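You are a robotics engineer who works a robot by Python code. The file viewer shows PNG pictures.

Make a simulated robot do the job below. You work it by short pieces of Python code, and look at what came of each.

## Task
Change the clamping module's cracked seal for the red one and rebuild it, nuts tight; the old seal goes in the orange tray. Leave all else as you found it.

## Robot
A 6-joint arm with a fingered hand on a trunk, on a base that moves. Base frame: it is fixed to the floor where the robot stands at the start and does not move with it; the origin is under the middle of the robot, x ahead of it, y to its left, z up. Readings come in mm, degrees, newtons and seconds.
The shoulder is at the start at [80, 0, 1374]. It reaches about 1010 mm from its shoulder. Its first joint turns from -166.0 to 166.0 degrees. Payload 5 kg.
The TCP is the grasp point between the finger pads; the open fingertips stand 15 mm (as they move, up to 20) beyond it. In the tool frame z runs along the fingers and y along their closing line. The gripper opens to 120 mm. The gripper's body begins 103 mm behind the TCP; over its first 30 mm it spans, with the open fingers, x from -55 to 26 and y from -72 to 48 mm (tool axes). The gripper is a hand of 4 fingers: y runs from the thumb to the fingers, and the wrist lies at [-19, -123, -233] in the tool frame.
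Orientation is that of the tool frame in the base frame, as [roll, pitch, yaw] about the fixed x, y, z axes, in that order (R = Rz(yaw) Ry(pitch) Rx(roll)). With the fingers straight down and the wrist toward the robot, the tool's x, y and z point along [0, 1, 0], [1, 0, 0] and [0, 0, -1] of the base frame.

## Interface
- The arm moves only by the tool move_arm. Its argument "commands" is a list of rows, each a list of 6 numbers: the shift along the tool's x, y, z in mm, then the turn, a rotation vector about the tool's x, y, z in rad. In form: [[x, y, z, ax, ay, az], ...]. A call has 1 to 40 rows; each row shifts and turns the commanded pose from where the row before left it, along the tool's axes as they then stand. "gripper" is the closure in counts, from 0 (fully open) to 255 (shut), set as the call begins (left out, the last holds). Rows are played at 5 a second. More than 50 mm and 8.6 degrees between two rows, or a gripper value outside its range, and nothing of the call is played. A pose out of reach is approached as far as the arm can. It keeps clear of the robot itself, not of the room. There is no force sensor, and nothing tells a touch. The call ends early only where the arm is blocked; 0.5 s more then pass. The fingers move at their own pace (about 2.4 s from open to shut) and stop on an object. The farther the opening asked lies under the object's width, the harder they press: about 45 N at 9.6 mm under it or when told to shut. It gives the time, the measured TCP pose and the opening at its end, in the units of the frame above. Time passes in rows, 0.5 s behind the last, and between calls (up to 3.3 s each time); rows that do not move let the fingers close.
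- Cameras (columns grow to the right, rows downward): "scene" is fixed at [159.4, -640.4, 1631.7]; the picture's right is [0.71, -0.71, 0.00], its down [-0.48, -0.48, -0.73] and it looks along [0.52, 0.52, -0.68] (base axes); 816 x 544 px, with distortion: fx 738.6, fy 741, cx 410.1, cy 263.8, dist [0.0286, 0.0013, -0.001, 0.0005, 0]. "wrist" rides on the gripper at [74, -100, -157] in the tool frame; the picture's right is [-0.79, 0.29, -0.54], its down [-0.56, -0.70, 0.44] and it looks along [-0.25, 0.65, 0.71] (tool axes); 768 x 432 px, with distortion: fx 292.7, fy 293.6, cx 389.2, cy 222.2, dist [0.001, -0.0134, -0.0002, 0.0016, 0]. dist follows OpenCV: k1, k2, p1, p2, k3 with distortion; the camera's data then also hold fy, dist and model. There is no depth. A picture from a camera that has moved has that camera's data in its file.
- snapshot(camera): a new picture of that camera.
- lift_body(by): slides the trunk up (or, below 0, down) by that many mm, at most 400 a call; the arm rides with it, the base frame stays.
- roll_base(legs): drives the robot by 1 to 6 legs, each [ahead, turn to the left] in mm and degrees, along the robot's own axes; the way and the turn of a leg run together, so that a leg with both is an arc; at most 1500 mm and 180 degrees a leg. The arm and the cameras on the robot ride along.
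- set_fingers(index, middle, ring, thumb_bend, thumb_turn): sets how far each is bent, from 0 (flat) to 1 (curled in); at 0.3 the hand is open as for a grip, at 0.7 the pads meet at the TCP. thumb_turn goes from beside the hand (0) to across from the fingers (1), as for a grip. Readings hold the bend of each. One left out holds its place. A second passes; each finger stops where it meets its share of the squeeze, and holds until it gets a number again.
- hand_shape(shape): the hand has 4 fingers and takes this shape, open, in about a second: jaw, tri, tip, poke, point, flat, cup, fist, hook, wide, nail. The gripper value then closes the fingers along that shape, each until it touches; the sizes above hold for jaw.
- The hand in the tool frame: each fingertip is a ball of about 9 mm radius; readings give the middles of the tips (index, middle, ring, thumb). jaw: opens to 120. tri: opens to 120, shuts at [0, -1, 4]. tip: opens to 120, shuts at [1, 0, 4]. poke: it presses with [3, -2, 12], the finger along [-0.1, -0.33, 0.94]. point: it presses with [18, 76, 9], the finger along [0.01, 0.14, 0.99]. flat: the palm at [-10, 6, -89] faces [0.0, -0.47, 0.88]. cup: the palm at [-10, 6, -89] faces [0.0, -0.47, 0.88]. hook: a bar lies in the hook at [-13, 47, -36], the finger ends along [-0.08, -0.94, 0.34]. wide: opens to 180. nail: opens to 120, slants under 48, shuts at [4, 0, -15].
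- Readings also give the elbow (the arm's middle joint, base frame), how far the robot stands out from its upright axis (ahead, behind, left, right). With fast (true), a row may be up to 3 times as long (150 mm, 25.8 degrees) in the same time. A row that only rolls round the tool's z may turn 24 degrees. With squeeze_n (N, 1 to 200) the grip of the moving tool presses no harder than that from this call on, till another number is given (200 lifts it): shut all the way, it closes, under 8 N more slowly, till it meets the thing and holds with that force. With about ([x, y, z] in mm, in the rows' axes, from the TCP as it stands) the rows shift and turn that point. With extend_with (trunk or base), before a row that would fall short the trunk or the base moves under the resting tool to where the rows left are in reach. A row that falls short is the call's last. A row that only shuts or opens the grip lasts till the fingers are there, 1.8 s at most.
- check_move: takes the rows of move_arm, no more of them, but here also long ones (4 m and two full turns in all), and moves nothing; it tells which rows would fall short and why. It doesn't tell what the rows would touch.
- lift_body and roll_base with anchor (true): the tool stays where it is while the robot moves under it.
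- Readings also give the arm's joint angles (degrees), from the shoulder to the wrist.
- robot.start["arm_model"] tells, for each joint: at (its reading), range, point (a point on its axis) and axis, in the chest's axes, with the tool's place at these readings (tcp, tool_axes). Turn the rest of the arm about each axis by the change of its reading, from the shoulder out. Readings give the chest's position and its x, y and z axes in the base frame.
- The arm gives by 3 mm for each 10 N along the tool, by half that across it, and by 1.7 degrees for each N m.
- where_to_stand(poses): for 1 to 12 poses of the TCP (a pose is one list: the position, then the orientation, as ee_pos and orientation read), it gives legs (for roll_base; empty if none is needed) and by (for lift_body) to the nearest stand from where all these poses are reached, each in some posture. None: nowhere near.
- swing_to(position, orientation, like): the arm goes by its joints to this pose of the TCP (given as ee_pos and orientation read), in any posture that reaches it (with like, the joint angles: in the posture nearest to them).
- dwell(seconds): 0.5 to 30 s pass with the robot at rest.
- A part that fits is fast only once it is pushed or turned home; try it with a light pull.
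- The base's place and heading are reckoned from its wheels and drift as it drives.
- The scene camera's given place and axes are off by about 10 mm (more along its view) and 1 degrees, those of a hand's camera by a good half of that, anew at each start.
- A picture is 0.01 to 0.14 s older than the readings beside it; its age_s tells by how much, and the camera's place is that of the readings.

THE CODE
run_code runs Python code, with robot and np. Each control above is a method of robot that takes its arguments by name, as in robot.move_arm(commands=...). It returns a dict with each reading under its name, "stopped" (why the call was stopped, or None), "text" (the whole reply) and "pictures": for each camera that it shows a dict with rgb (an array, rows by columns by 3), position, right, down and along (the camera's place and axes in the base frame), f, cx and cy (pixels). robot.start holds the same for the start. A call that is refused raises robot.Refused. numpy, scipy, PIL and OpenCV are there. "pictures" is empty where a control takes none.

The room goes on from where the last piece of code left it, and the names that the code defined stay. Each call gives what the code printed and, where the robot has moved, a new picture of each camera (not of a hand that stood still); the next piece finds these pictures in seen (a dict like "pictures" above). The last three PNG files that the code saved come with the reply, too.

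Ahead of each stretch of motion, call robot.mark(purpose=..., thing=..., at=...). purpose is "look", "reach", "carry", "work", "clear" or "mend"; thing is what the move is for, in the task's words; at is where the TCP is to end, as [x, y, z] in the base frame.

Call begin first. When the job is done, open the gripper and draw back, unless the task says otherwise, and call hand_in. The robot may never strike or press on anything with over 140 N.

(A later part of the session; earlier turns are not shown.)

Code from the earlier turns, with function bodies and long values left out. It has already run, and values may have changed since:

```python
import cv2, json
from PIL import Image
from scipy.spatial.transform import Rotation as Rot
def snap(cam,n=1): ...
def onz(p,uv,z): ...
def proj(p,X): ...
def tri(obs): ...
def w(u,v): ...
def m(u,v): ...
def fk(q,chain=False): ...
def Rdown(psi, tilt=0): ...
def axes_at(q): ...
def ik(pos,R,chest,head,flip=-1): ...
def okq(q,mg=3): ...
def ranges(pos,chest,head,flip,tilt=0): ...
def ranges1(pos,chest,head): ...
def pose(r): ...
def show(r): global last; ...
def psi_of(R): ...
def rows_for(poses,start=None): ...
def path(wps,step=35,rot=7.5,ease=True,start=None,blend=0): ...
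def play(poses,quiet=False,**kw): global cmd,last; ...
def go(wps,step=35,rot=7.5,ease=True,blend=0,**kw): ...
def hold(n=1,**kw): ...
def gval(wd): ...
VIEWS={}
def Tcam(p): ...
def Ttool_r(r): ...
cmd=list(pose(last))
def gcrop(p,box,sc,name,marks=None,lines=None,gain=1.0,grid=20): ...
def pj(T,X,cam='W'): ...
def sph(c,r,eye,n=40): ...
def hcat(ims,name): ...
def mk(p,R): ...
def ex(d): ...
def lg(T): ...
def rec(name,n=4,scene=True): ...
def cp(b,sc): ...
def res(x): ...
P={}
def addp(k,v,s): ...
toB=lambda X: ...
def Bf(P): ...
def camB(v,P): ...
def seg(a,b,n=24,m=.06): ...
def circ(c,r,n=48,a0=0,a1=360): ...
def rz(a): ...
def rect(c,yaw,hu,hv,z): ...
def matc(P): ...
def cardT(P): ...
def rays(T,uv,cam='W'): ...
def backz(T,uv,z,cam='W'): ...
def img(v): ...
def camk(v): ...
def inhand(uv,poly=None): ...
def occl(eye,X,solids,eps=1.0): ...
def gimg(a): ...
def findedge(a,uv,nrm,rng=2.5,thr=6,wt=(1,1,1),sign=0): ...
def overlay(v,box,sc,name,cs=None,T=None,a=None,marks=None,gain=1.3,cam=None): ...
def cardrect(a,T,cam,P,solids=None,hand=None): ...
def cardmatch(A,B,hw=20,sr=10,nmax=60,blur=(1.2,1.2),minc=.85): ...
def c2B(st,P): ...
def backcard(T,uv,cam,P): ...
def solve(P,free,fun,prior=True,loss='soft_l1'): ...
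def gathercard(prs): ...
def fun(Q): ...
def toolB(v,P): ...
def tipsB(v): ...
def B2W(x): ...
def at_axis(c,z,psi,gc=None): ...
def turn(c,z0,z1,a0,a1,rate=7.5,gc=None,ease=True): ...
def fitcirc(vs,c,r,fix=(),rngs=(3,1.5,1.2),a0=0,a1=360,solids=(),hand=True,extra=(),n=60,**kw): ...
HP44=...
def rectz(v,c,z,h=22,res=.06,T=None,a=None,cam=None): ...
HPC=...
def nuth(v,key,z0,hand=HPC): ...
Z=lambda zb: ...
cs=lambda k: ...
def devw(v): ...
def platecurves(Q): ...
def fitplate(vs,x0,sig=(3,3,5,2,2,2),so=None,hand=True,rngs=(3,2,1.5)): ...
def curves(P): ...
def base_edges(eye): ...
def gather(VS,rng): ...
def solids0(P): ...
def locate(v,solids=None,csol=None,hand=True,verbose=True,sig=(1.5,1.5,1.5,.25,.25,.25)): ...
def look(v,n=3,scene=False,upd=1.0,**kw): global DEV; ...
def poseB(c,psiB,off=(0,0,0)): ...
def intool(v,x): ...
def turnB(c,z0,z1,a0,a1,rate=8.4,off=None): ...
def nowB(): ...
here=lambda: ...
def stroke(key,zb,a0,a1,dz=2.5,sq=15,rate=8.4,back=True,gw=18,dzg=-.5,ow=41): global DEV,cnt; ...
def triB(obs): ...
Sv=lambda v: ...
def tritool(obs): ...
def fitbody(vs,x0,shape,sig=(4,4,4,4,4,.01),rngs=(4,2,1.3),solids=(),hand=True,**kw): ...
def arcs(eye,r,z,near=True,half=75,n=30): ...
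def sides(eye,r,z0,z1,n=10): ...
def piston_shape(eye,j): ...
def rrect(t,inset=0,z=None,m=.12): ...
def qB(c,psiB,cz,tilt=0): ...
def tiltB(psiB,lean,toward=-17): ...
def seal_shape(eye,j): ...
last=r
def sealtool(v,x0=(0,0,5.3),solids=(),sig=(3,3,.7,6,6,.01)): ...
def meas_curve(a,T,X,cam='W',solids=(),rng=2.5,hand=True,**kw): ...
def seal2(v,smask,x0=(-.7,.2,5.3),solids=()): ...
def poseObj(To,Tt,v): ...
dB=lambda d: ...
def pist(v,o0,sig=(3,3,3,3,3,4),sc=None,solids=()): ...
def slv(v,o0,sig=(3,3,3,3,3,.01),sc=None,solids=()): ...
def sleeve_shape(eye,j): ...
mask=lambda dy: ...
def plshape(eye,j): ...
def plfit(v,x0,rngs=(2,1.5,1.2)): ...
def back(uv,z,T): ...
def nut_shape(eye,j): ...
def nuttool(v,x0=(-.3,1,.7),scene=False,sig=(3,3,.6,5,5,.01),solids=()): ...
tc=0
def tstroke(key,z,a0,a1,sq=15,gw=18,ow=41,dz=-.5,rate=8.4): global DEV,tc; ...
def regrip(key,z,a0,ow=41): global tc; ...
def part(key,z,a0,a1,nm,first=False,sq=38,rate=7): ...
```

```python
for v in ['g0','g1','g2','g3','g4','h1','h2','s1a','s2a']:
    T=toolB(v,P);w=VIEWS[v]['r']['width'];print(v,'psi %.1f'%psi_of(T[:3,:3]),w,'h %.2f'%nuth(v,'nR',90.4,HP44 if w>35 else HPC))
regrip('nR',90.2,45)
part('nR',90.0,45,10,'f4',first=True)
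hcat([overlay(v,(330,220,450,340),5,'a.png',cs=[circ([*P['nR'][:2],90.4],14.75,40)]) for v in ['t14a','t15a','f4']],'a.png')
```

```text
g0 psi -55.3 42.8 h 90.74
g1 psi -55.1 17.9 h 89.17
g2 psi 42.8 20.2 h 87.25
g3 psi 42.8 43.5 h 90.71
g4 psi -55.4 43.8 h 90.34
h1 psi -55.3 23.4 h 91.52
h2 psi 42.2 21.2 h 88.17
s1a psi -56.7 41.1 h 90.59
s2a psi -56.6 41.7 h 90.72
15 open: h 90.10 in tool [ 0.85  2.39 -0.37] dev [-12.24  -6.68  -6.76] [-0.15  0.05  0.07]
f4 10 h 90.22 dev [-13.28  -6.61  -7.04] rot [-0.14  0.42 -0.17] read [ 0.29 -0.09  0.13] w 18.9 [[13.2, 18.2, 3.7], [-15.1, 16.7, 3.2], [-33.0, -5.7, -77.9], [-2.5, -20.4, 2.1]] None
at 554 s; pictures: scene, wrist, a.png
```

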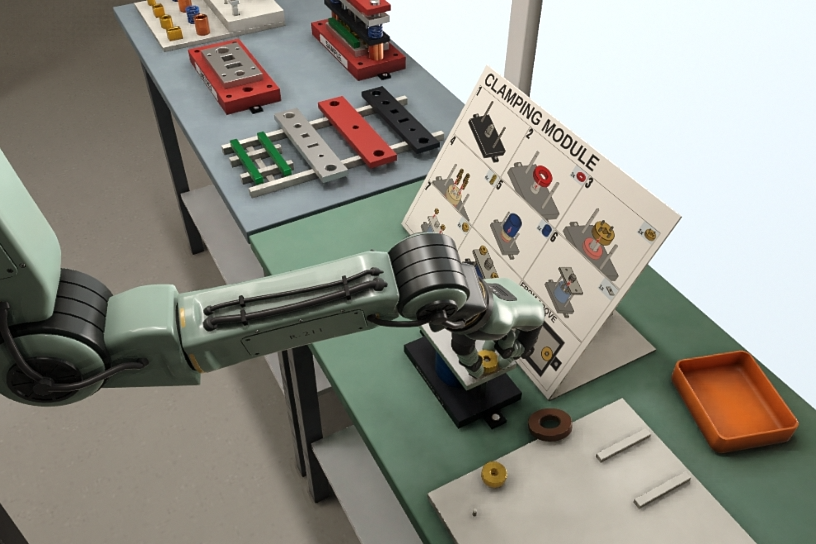

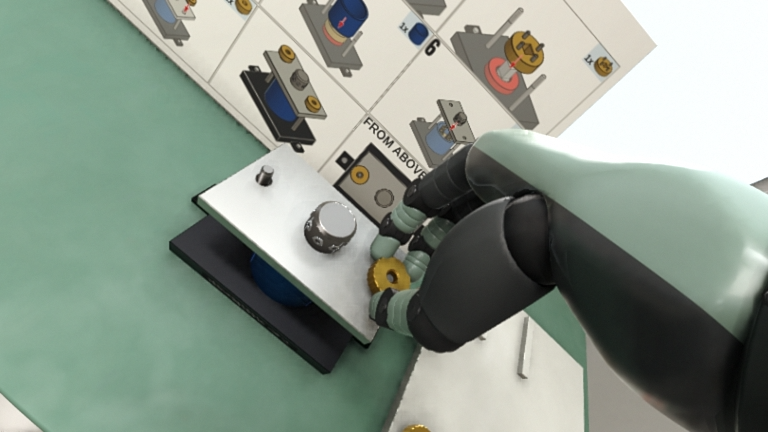

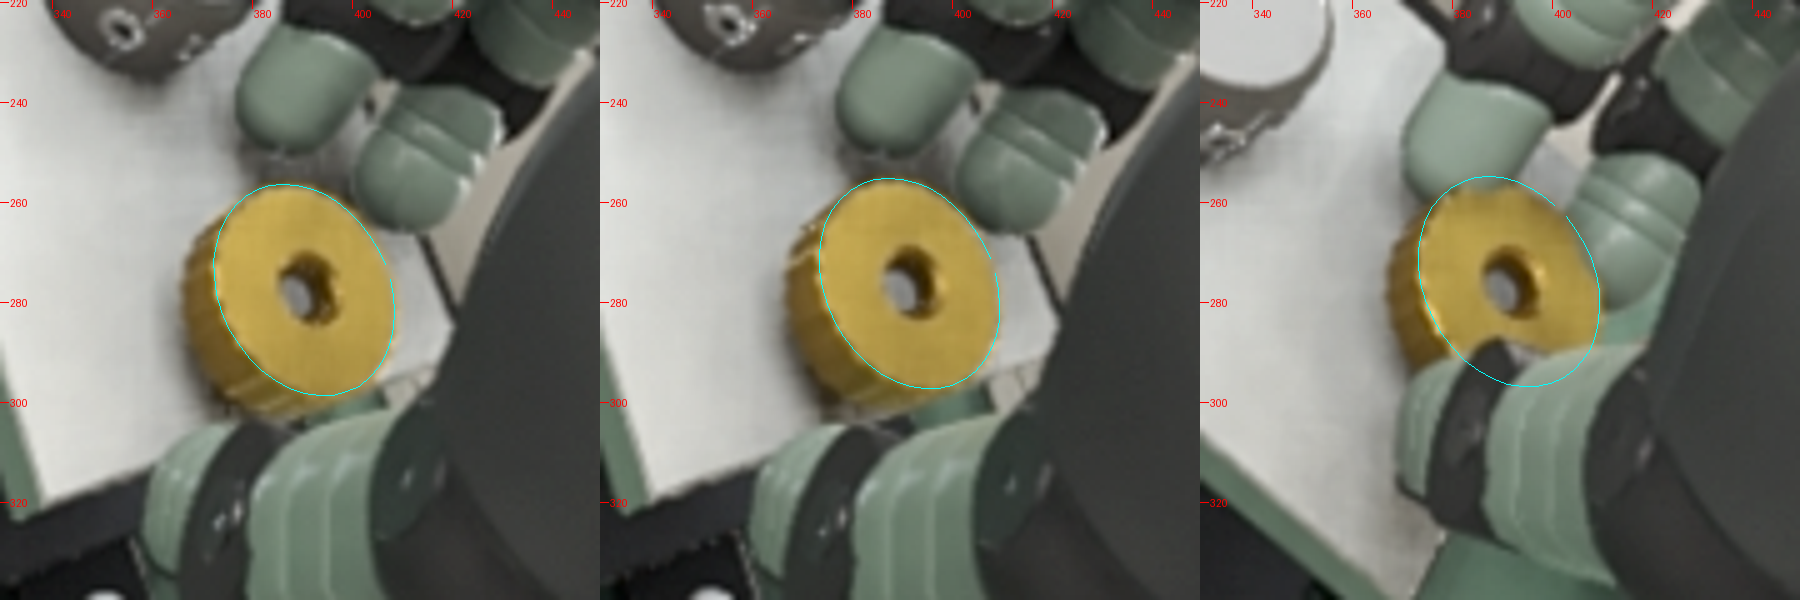

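```python
part('nR',90.0,10,-12,'f5')
hcat([overlay(v,(330,220,450,340),6,'a.png',cs=[]) for v in ['f4','f5']],'a.png')
```

```text
f5 -12 h 90.50 dev [-12.85  -6.45  -6.98] rot [-0.23  0.17  0.01] read [-0.06 -0.15 -0.07] w 18.8 [[13.2, 18.2, 3.7], [-12.7, 17.4, 2.7], [-33.0, -5.7, -77.9], [-2.5, -20.4, 2.1]] None
at 556 s; pictures: scene, wrist, a.png
```

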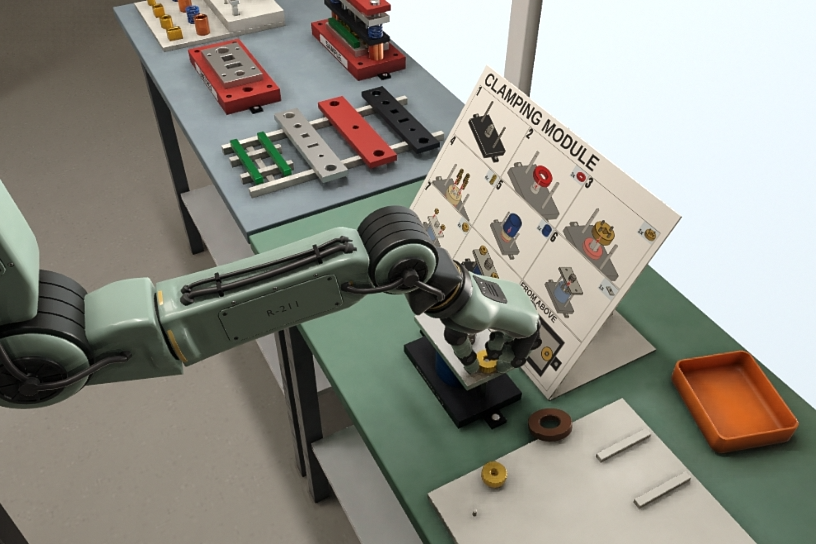

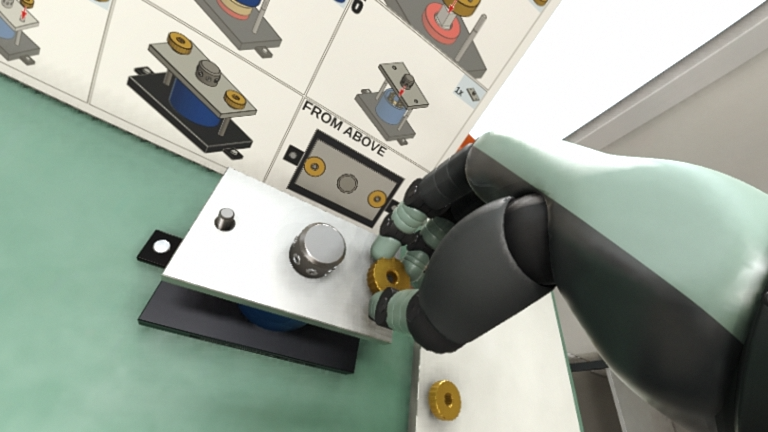

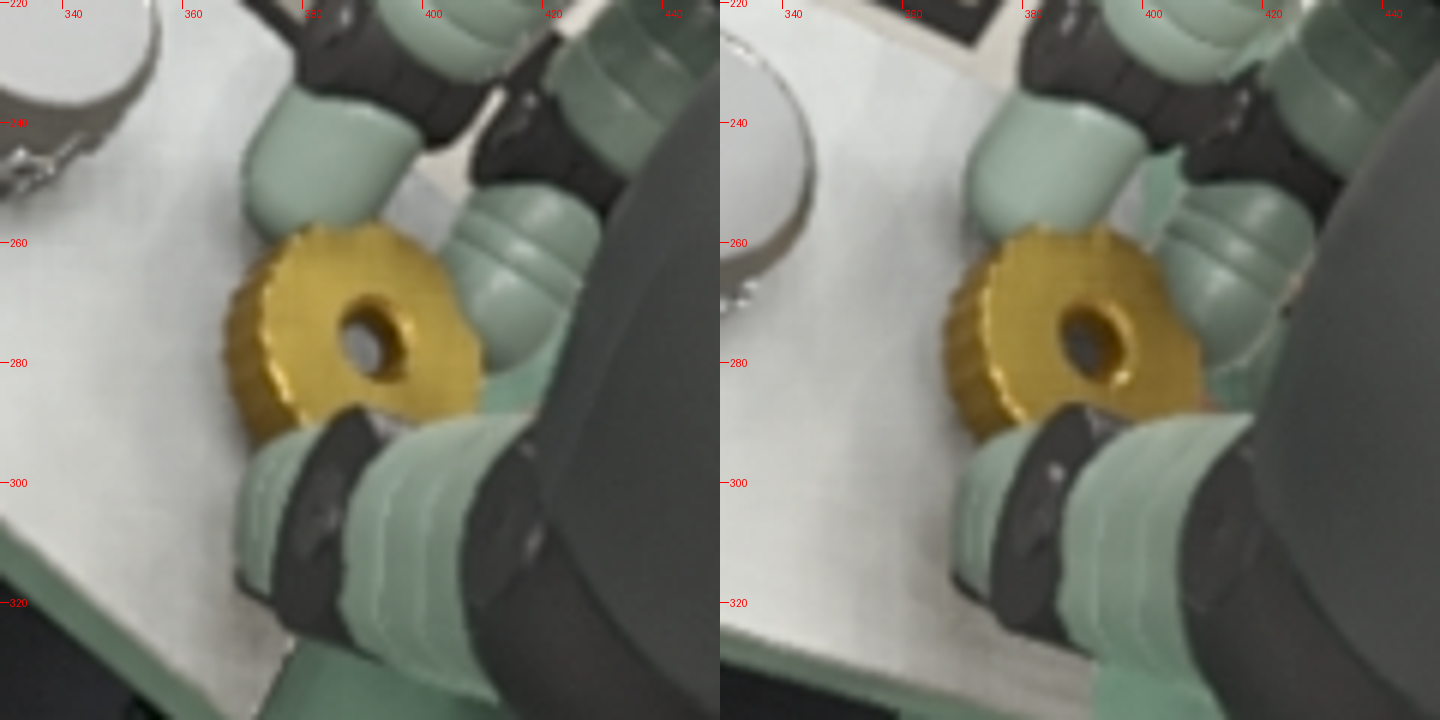

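```python
def knurl(v,key,z,frame='B',hand=HPC):
    T=camB(v,P);Tt=toolB(v,P);psi=psi_of(Tt[:3,:3])
    o=fitbody([v],[*P[key][:2],z,0,0,0],nut_shape,sig=(3,3,.001,.001,.001,.001),rngs=(2.5,1.5,1.2),hand=hand)
    a0=np.degrees(np.arctan2(T[1,3]-o[1],T[0,3]-o[0]))
    rel=np.arange(-85,85,.25);an=np.radians(a0+rel);zz=np.arange(1.5,-10.5,-.1)
    X=np.stack([np.broadcast_to(o[0]+14.6*np.cos(an),(len(zz),len(an))),np.broadcast_to(o[1]+14.6*np.sin(an),(len(zz),len(an))),np.broadcast_to((z+zz)[:,None],(len(zz),len(an)))],-1)
    uv=pj(T,X.reshape(-1,3)).astype(np.float32).reshape(len(zz),len(an),2)
    im=cv2.remap(img(v),uv[...,0],uv[...,1],cv2.INTER_CUBIC)
    return im,a0,rel,psi
ims=[];prof={}
for v in ['t13b','f1','f2','f3','f4','f5']:
    im,a0,rel,psi=knurl(v,'nR',90.3);g=im.astype(float).mean(2)
    from scipy.ndimage import gaussian_filter1d as gf
    d=g/gf(g,30,axis=1);ims.append(np.clip((d-1)*600+128,0,255).astype(np.uint8));prof[v]=(a0,rel,d[40:90].mean(0)-1,psi);print(v,a0,psi)
Image.fromarray(np.vstack(ims)).resize((1360,1440)).save('a.png')
```

```text
t13b 88.87699603722245 -57.29791843524528
f1 150.15931948251074 4.942660733091342
f2 119.20225069323877 -26.2631421040727
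f3 88.54597082134542 -57.0159745336045
f4 156.05392683286473 10.169496282974173
f5 133.7624266618706 -12.009304801330464
at 556 s; pictures: a.png
```

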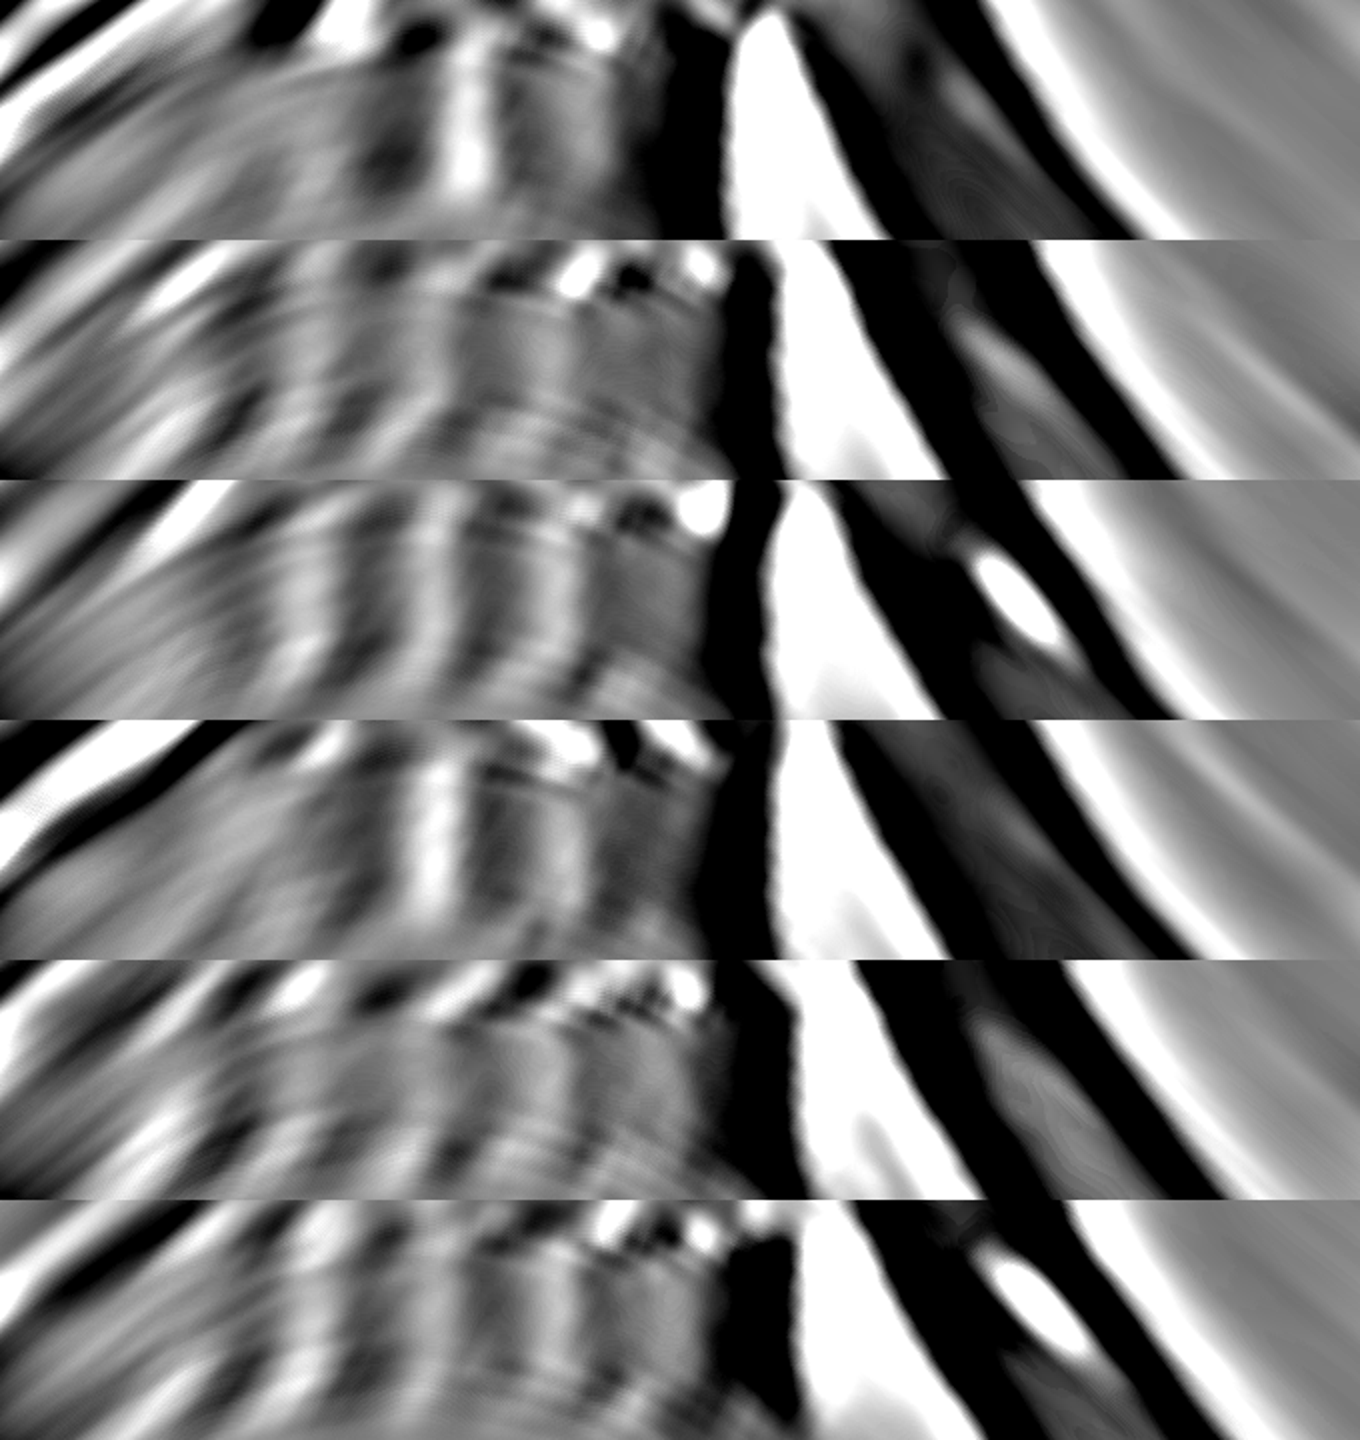

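```python
def kshow(vs,key,z,name='a.png'):
    ims=[]
    for v in vs:
        w=VIEWS[v]['r']['width'];im,a0,rel,psi=knurl(v,key,z,hand=HP44 if w>35 else HPC);g=im.astype(float).mean(2)
        d=g/gf(g,30,axis=1);ims.append(np.clip((d-1)*600+128,0,255).astype(np.uint8)[:,100:420]);pr=d[40:90].mean(0)-1
        m=(rel>-52)&(rel<-8);ph=np.degrees(np.angle((pr[m]*np.hanning(m.sum())*np.exp(1j*np.radians(rel[m]*24))).sum()))/24
        print(v,'psi %.1f'%psi,'phase in hand %.1f'%(ph%15),'phase on bench %.1f'%((ph+a0)%15))
    Image.fromarray(np.vstack(ims)).resize((960,160*len(vs))).save(name)
part('nR',89.8,-12,-34.5,'f6')
kshow(['f1','f2','f3','f4','f5','f6'],'nR',90.1)
VIEWS['f6']['S']=snap('scene',3)
o=fitbody(['f6',Sv('f6')],[-.7,-.3,75,0,0,-.26],lambda e,j:[c for k,c in enumerate(plshape(e,j)) if (k in(0,1,2,3) if j==0 else k in(0,1,4,5))],sig=(3,3,3,2,2,2),rngs=(2,1.5,1.2),solids=[('c',(0,0),17,76,98),('c',P['nR'],17,76,92)],hand=HPC);print(o,fitbody.info)
overlay('f6',(120,170,460,432),4,'b.png',cs=fitbody.cs(0))
```

```text
f6 -34.5 h 89.94 dev [-12.54  -6.19  -6.93] rot [-0.25 -0.12 -0.13] read [-0.21  0.03  0.13] w 19.1 [[12.1, 18.1, 4.2], [-12.7, 17.4, 2.7], [-33.0, -5.7, -77.9], [-0.7, -20.0, 2.5]] None
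f1 psi 4.9 phase in hand 12.7 phase on bench 12.9
f2 psi -26.3 phase in hand 13.5 phase on bench 12.7
f3 psi -57.0 phase in hand 14.0 phase on bench 12.5
f4 psi 10.2 phase in hand 12.2 phase on bench 3.3
f5 psi -12.0 phase in hand 13.9 phase on bench 12.7
f6 psi -34.4 phase in hand 12.6 phase on bench 3.7
[ 0.64 -0.51 74.79 -0.05 -0.71  0.14] ([21, 30, 15, 19, 30, 12, 30, 21], 0.2, array([0.04, 0.03, 0.11, 0.14, 0.17, 0.05]))
at 557 s; pictures: scene, wrist, a.png, b.png
```

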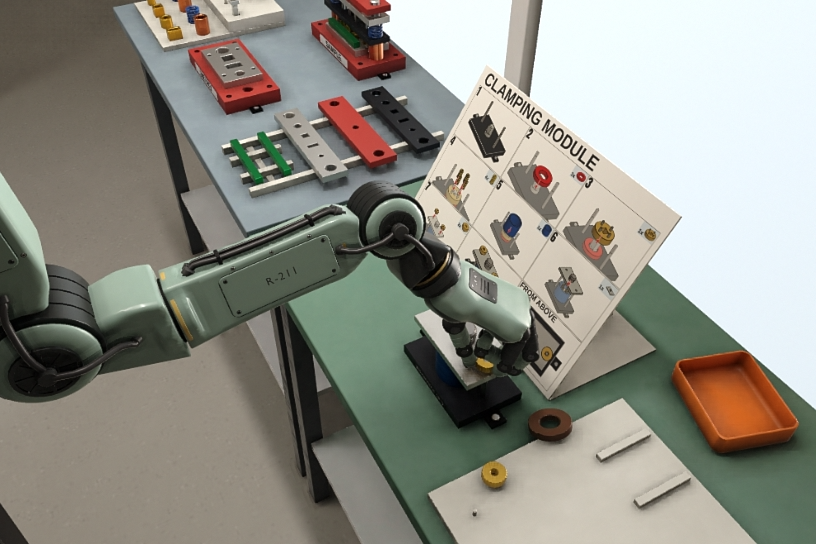

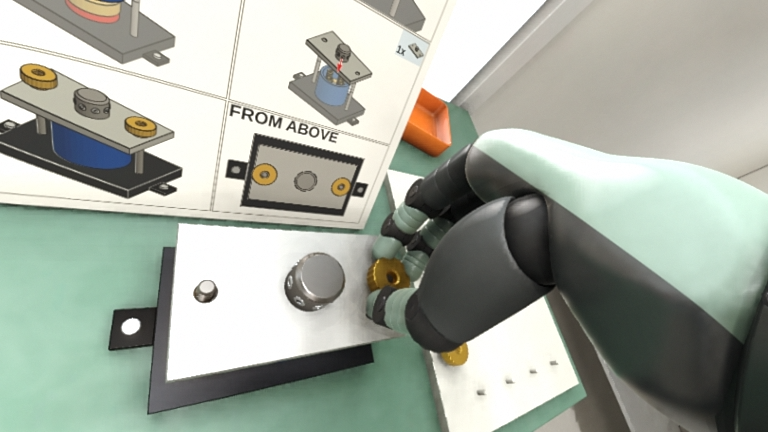

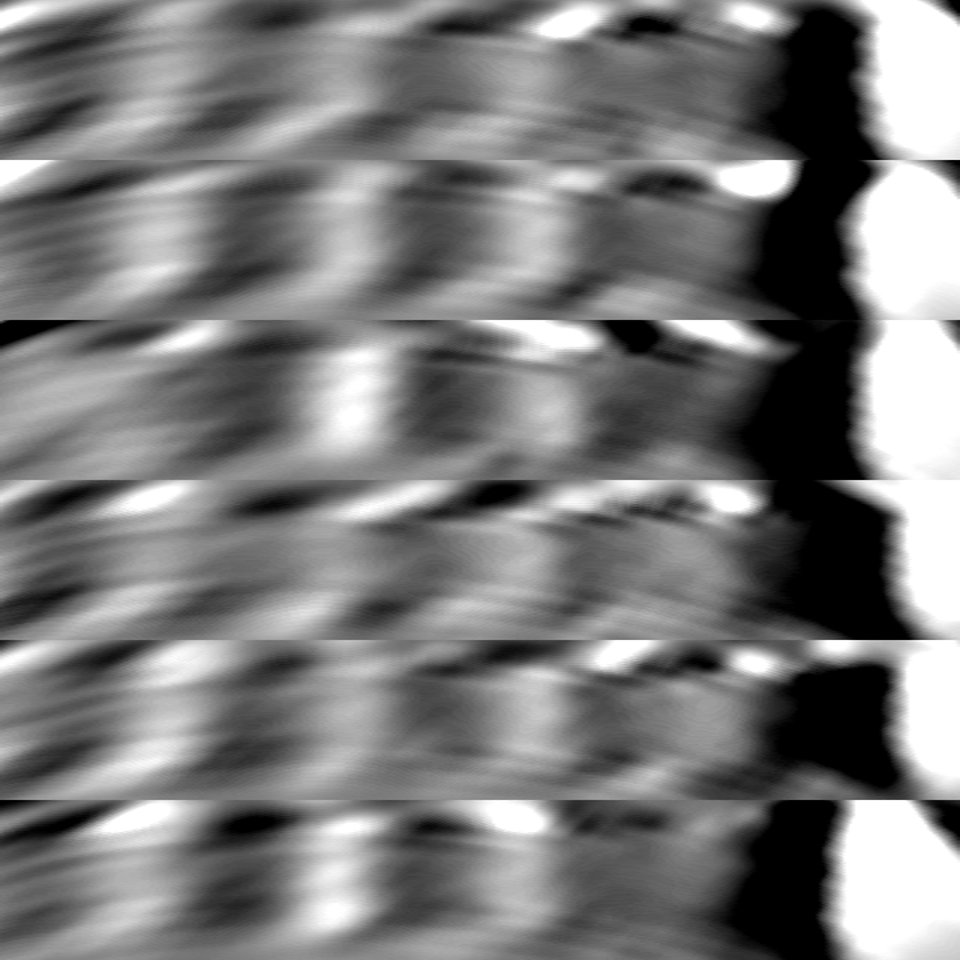

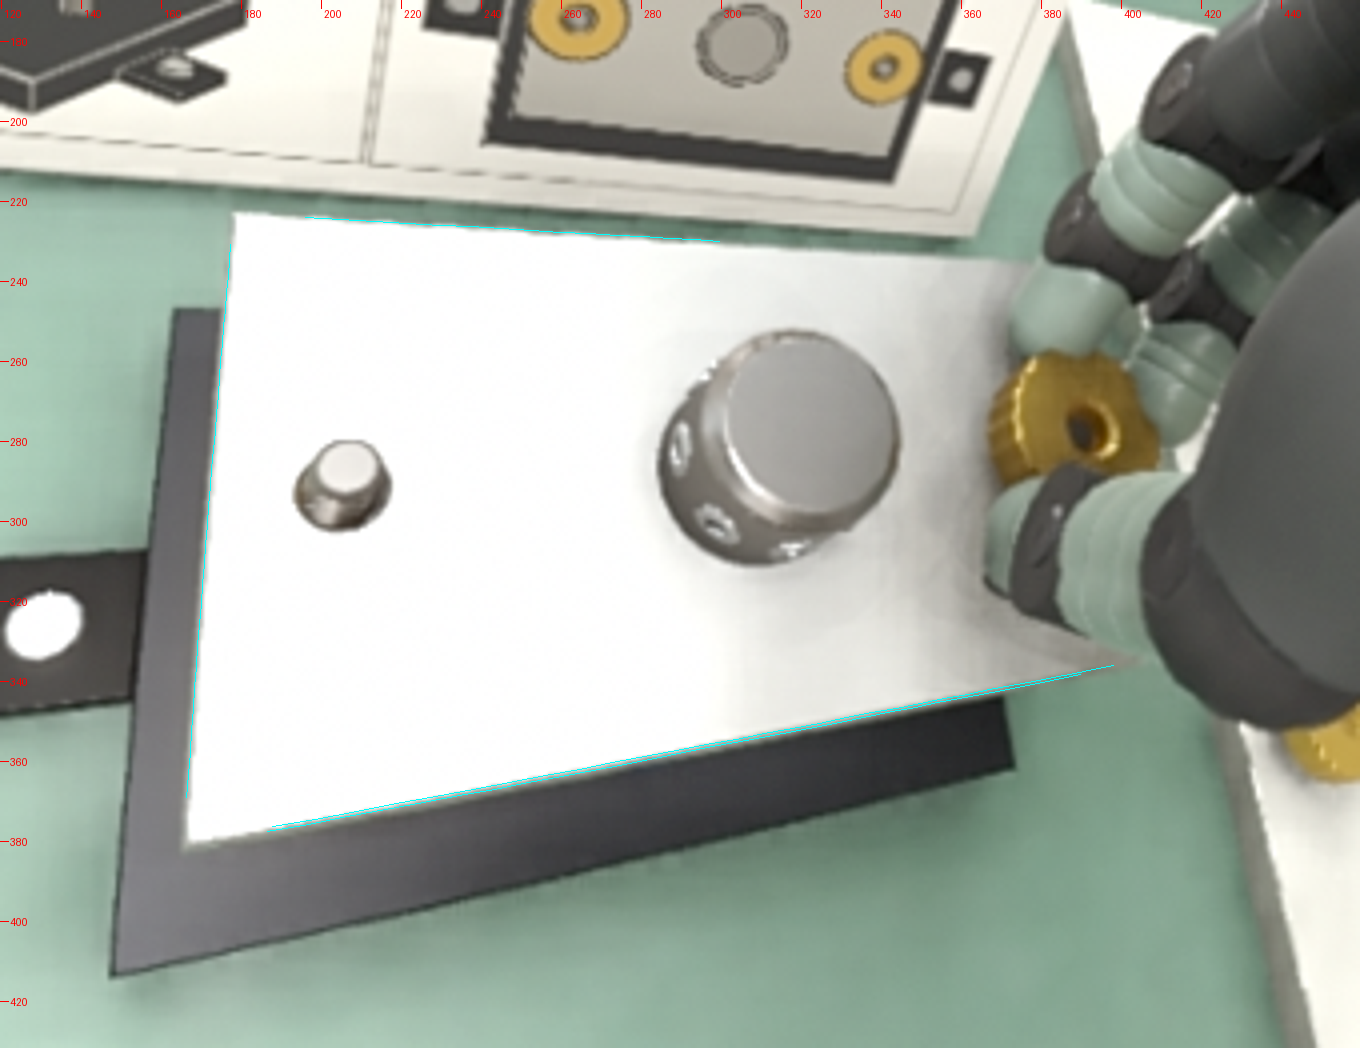

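```python
part('nR',89.7,-34.5,-57,'f7')
kshow(['f4','f5','f6','f7'],'nR',90.0)
```

```text
f7 -57 h 90.26 dev [-12.14  -5.88  -6.69] rot [-0.22  0.12 -0.21] read [-0.17 -0.21  0.23] w 19.2 [[12.1, 18.1, 4.2], [-13.1, 17.9, 4.0], [-33.0, -5.7, -77.9], [-0.3, -18.9, 1.8]] None
f4 psi 10.2 phase in hand 12.2 phase on bench 3.3
f5 psi -12.0 phase in hand 13.9 phase on bench 12.7
f6 psi -34.4 phase in hand 12.6 phase on bench 3.7
f7 psi -56.8 phase in hand 13.3 phase on bench 12.3
at 558 s; pictures: scene, wrist, a.png
```

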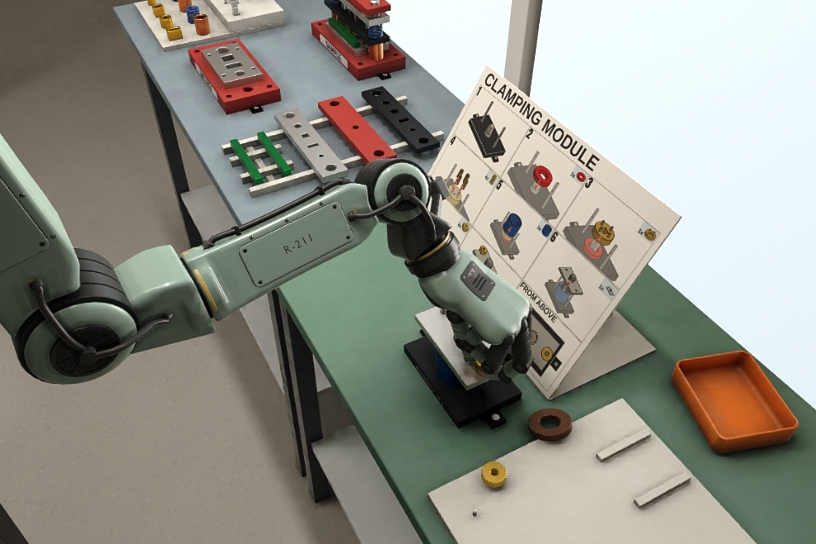

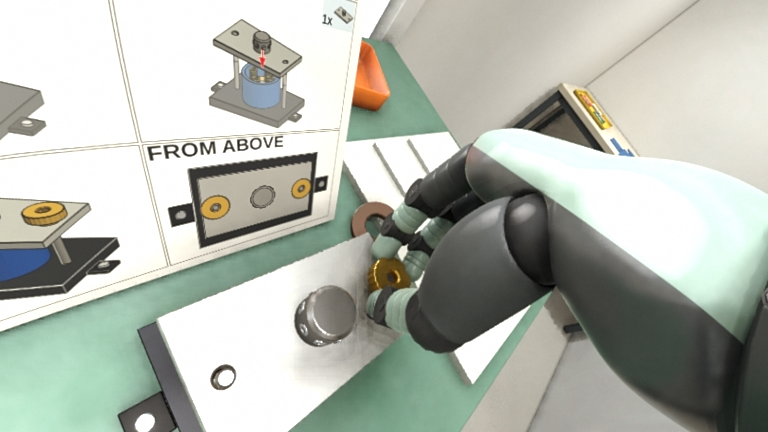

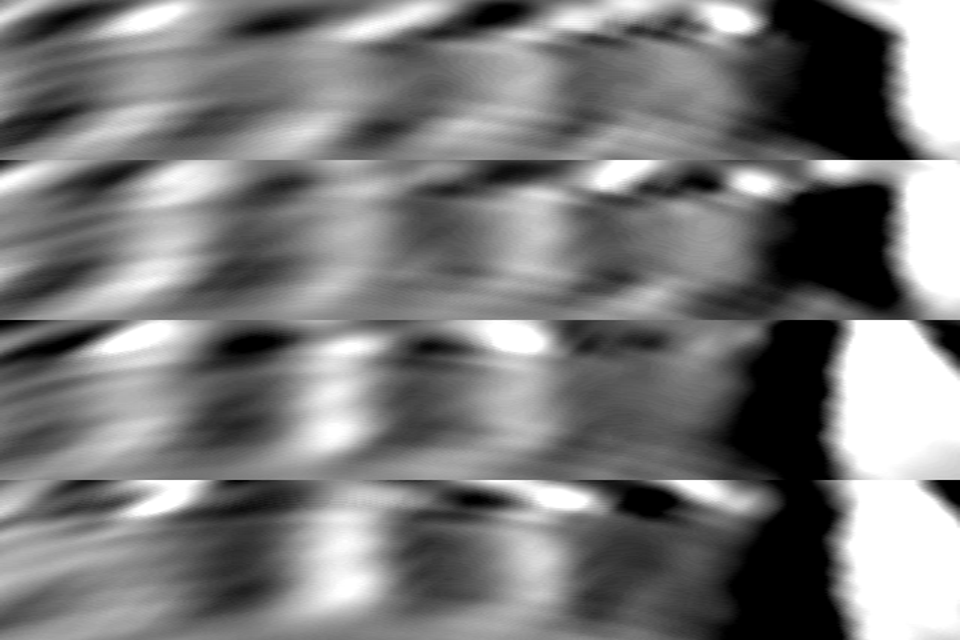

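```python
from scipy.ndimage import map_coordinates as mcd
def nutscan(v,key,hand,zs=np.arange(87,99,.1)):
    a=img(v).astype(float);yel=(a[...,0]+a[...,1])/2-a[...,2];yel=yel/(a.sum(2)/3+15);T=camB(v,P);c=P[key]
    g=a.mean(2);out=[]
    for z in zs:
        an=np.radians(np.arange(0,360,4));s=0
        a0=np.arctan2(T[1,3]-c[1],T[0,3]-c[0]);far=np.cos(an-a0)<-.15;near=np.cos(an-a0)>.15
        def ring(r,zz,m): return pj(T,np.c_[c[0]+r*np.cos(an[m]),c[1]+r*np.sin(an[m]),np.full(m.sum(),zz)])
        for zz,m in((z,far),(z-9,near)):
            i_,o_=ring(14.1,zz,m),ring(15.3,zz,m);k=~inhand(o_,hand) if isinstance(hand,np.ndarray) else np.ones(len(o_),bool)
            s+=(mcd(yel,i_[k].T[::-1],order=1)-mcd(yel,o_[k].T[::-1],order=1)).sum()
        out.append(s)
    out=np.array(out);w=np.clip(out-.8*out.max(),0,None);return (w*zs).sum()/w.sum()
print(type(HP44))
print([(v,round(nutscan(v,'nR',HP44),2)) for v in ['g0','g4']+['s%da'%k for k in range(1,14)]])
print([(v,round(nutscan(v,'nR',HP44),2)) for v in ['g3']+['t%da'%k for k in range(1,16)]])
print([(v,round(nutscan(v,'nR',HPC),2)) for v in ['g1','h1','t0b']+['t%db'%k for k in range(1,14)]+['f3','f7']])
print([(v,round(nutscan(v,'nR',HPC),2)) for v in ['g2','h2']+['s%db'%k for k in range(1,14)]+['y6']])
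print([(v,round(nutscan(v,'nL',HP44),2)) for v in ['l0']+['s%da'%k for k in range(14,29)]])
```

```text
<class 'numpy.ndarray'>
[('g0', np.float64(90.28)), ('g4', np.float64(90.03)), ('s1a', np.float64(90.4)), ('s2a', np.float64(90.39)), ('s3a', np.float64(90.87)), ('s4a', np.float64(90.82)), ('s5a', np.float64(91.2)), ('s6a', np.float64(91.29)), ('s7a', np.float64(91.98)), ('s8a', np.float64(92.21)), ('s9a', np.float64(92.34)), ('s10a', np.float64(94.17)), ('s11a', np.float64(93.17)), ('s12a', np.float64(94.68)), ('s13a', np.float64(95.08))]
[('g3', np.float64(91.2)), ('t1a', np.float64(95.15)), ('t2a', np.float64(94.83)), ('t3a', np.float64(94.39)), ('t4a', np.float64(94.21)), ('t5a', np.float64(93.78)), ('t6a', np.float64(93.56)), ('t7a', np.float64(93.2)), ('t8a', np.float64(92.97)), ('t9a', np.float64(92.24)), ('t10a', np.float64(92.31)), ('t11a', np.float64(91.81)), ('t12a', np.float64(91.62)), ('t13a', np.float64(91.13)), ('t14a', np.float64(90.95)), ('t15a', np.float64(90.59))]
[('g1', np.float64(89.6)), ('h1', np.float64(90.6)), ('t0b', np.float64(95.16)), ('t1b', np.float64(94.74)), ('t2b', np.float64(94.53)), ('t3b', np.float64(94.13)), ('t4b', np.float64(93.72)), ('t5b', np.float64(93.92)), ('t6b', np.float64(93.55)), ('t7b', np.float64(93.03)), ('t8b', np.float64(92.78)), ('t9b', np.float64(92.56)), ('t10b', np.float64(92.42)), ('t11b', np.float64(91.67)), ('t12b', np.float64(92.07)), ('t13b', np.float64(91.48)), ('f3', np.float64(90.69)), ('f7', np.float64(91.08))]
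[('g2', np.float64(87.79)), ('h2', np.float64(88.12)), ('s1b', np.float64(88.32)), ('s2b', np.float64(88.53)), ('s3b', np.float64(88.65)), ('s4b', np.float64(89.02)), ('s5b', np.float64(92.72)), ('s6b', np.float64(90.04)), ('s7b', np.float64(90.08)), ('s8b', np.float64(90.27)), ('s9b', np.float64(90.59)), ('s10b', np.float64(91.06)), ('s11b', np.float64(91.51)), ('s12b', np.float64(95.66)), ('s13b', np.float64(97.22)), ('y6', np.float64(95.16))]
[('l0', np.float64(90.97)), ('s14a', np.float64(91.18)), ('s15a', np.float64(91.47)), ('s16a', np.float64(92.17)), ('s17a', np.float64(92.39)), ('s18a', np.float64(92.93)), ('s19a', np.float64(93.18)), ('s20a', np.float64(93.51)), ('s21a', np.float64(93.69)), ('s22a', np.float64(94.03)), ('s23a', np.float64(94.27)), ('s24a', np.float64(94.57)), ('s25a', np.float64(94.92)), ('s26a', np.float64(95.37)), ('s27a', np.float64(95.65)), ('s28a', np.float64(95.81))]
at 558 s; pictures: none, as the robot has not moved
```

```python
regrip('nR',90.0,45);print(nutscan('t16a','nR',HP44))
part('nR',89.8,45,22.5,'f8',first=True)
part('nR',89.8,22.5,0,'f9')
kshow(['t15a','t16a','f8','f9'],'nR',89.9)
hcat([overlay(v,(330,220,450,340),4,'b.png',cs=[]) for v in ['g3','t15a','t16a','f9']],'b.png')
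```

```text
16 open: h 89.79 in tool [1.21 1.14 0.25] dev [-11.83  -6.82  -6.44] [0.   0.07 0.14]
90.23438789115944
f8 22.5 h 90.06 dev [-13.3   -6.31  -6.43] rot [-0.13  0.33 -0.32] read [ 0.29 -0.03  0.23] w 19.1 [[12.5, 18.0, 4.0], [-12.6, 17.6, 2.9], [-32.8, -6.1, -76.0], [-3.0, -18.6, 1.6]] None
f9 0 h 90.20 dev [-12.88  -6.26  -6.4 ] rot [-0.07  0.01 -0.11] read [0.05 0.13 0.13] w 19.1 [[10.7, 18.5, 4.1], [-12.6, 17.6, 2.9], [-32.9, -4.9, -78.0], [-0.4, -19.2, 2.2]] None
t15a psi 44.9 phase in hand 1.8 phase on bench 12.5
t16a psi 44.9 phase in hand 1.0 phase on bench 11.2
f8 psi 22.8 phase in hand 14.1 phase on bench 2.7
f9 psi 0.1 phase in hand 11.0 phase on bench 6.6
at 567 s; pictures: scene, wrist, a.png, b.png
```

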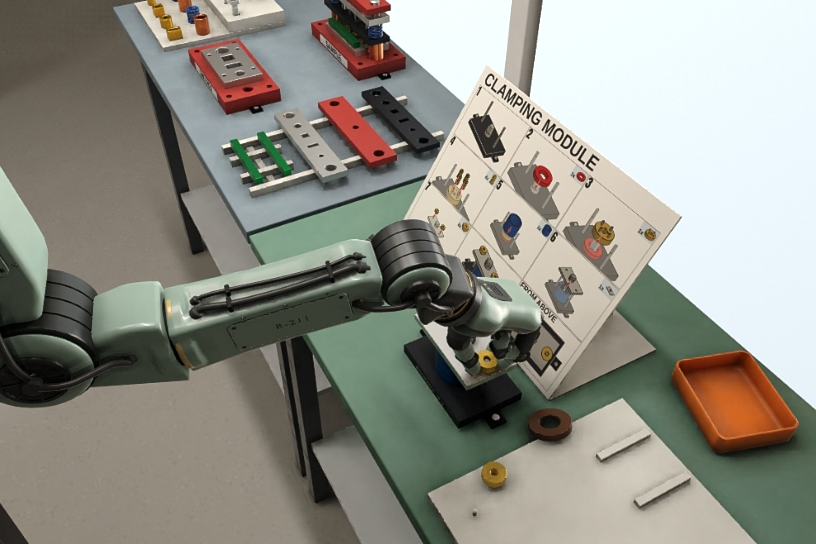

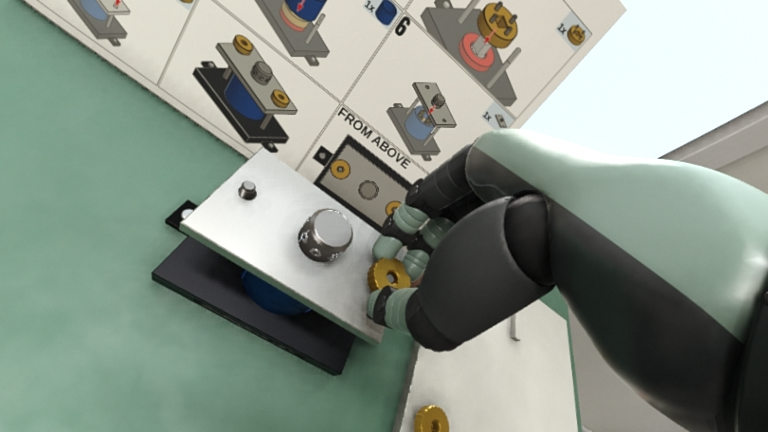

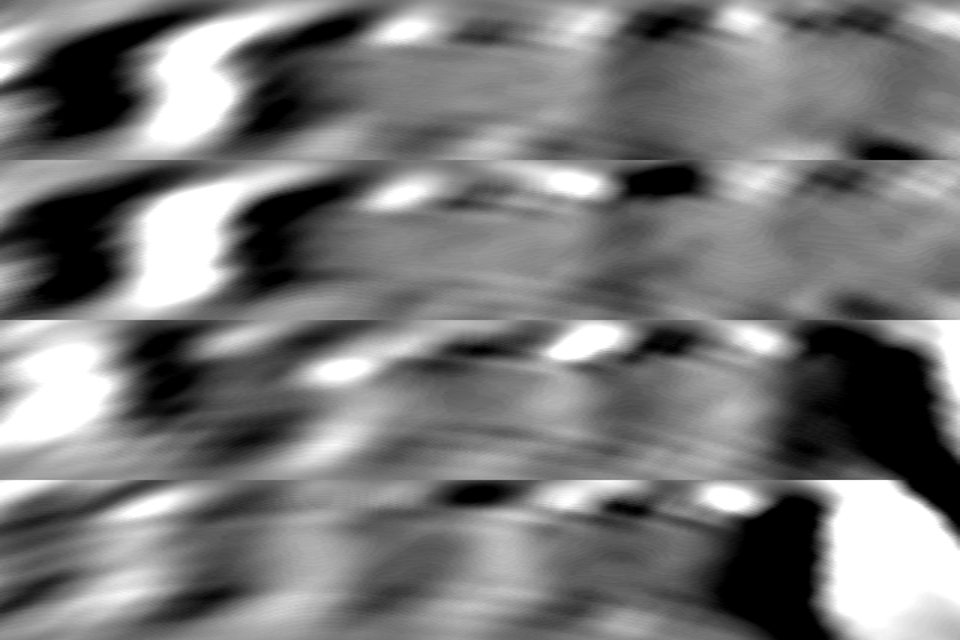

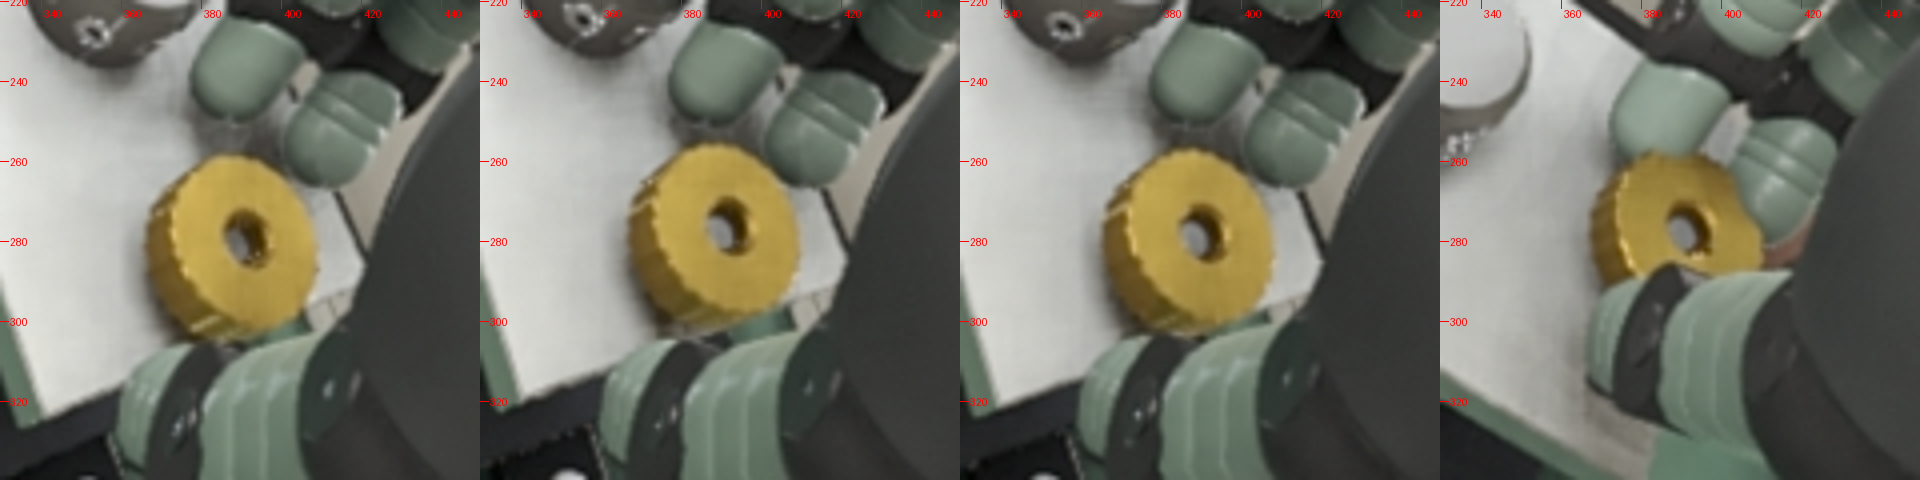

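```python
part('nR',89.7,0,-22.5,'f10')
kshow(['f9','f10'],'nR',89.8)
hcat([overlay(v,(330,220,450,340),6,'b.png',cs=[]) for v in ['f9','f10']],'b.png')
```

```text
f10 -22.5 h 89.98 dev [-12.55  -6.22  -6.48] rot [-0.18  0.24 -0.11] read [ 0.01 -0.2  -0.07] w 19.2 [[10.7, 18.5, 4.1], [-13.1, 17.0, 2.7], [-32.9, -4.9, -78.0], [-0.4, -19.2, 2.2]] None
f9 psi 0.1 phase in hand 11.0 phase on bench 6.6
f10 psi -22.4 phase in hand 10.8 phase on bench 14.2
at 568 s; pictures: scene, wrist, a.png, b.png
```

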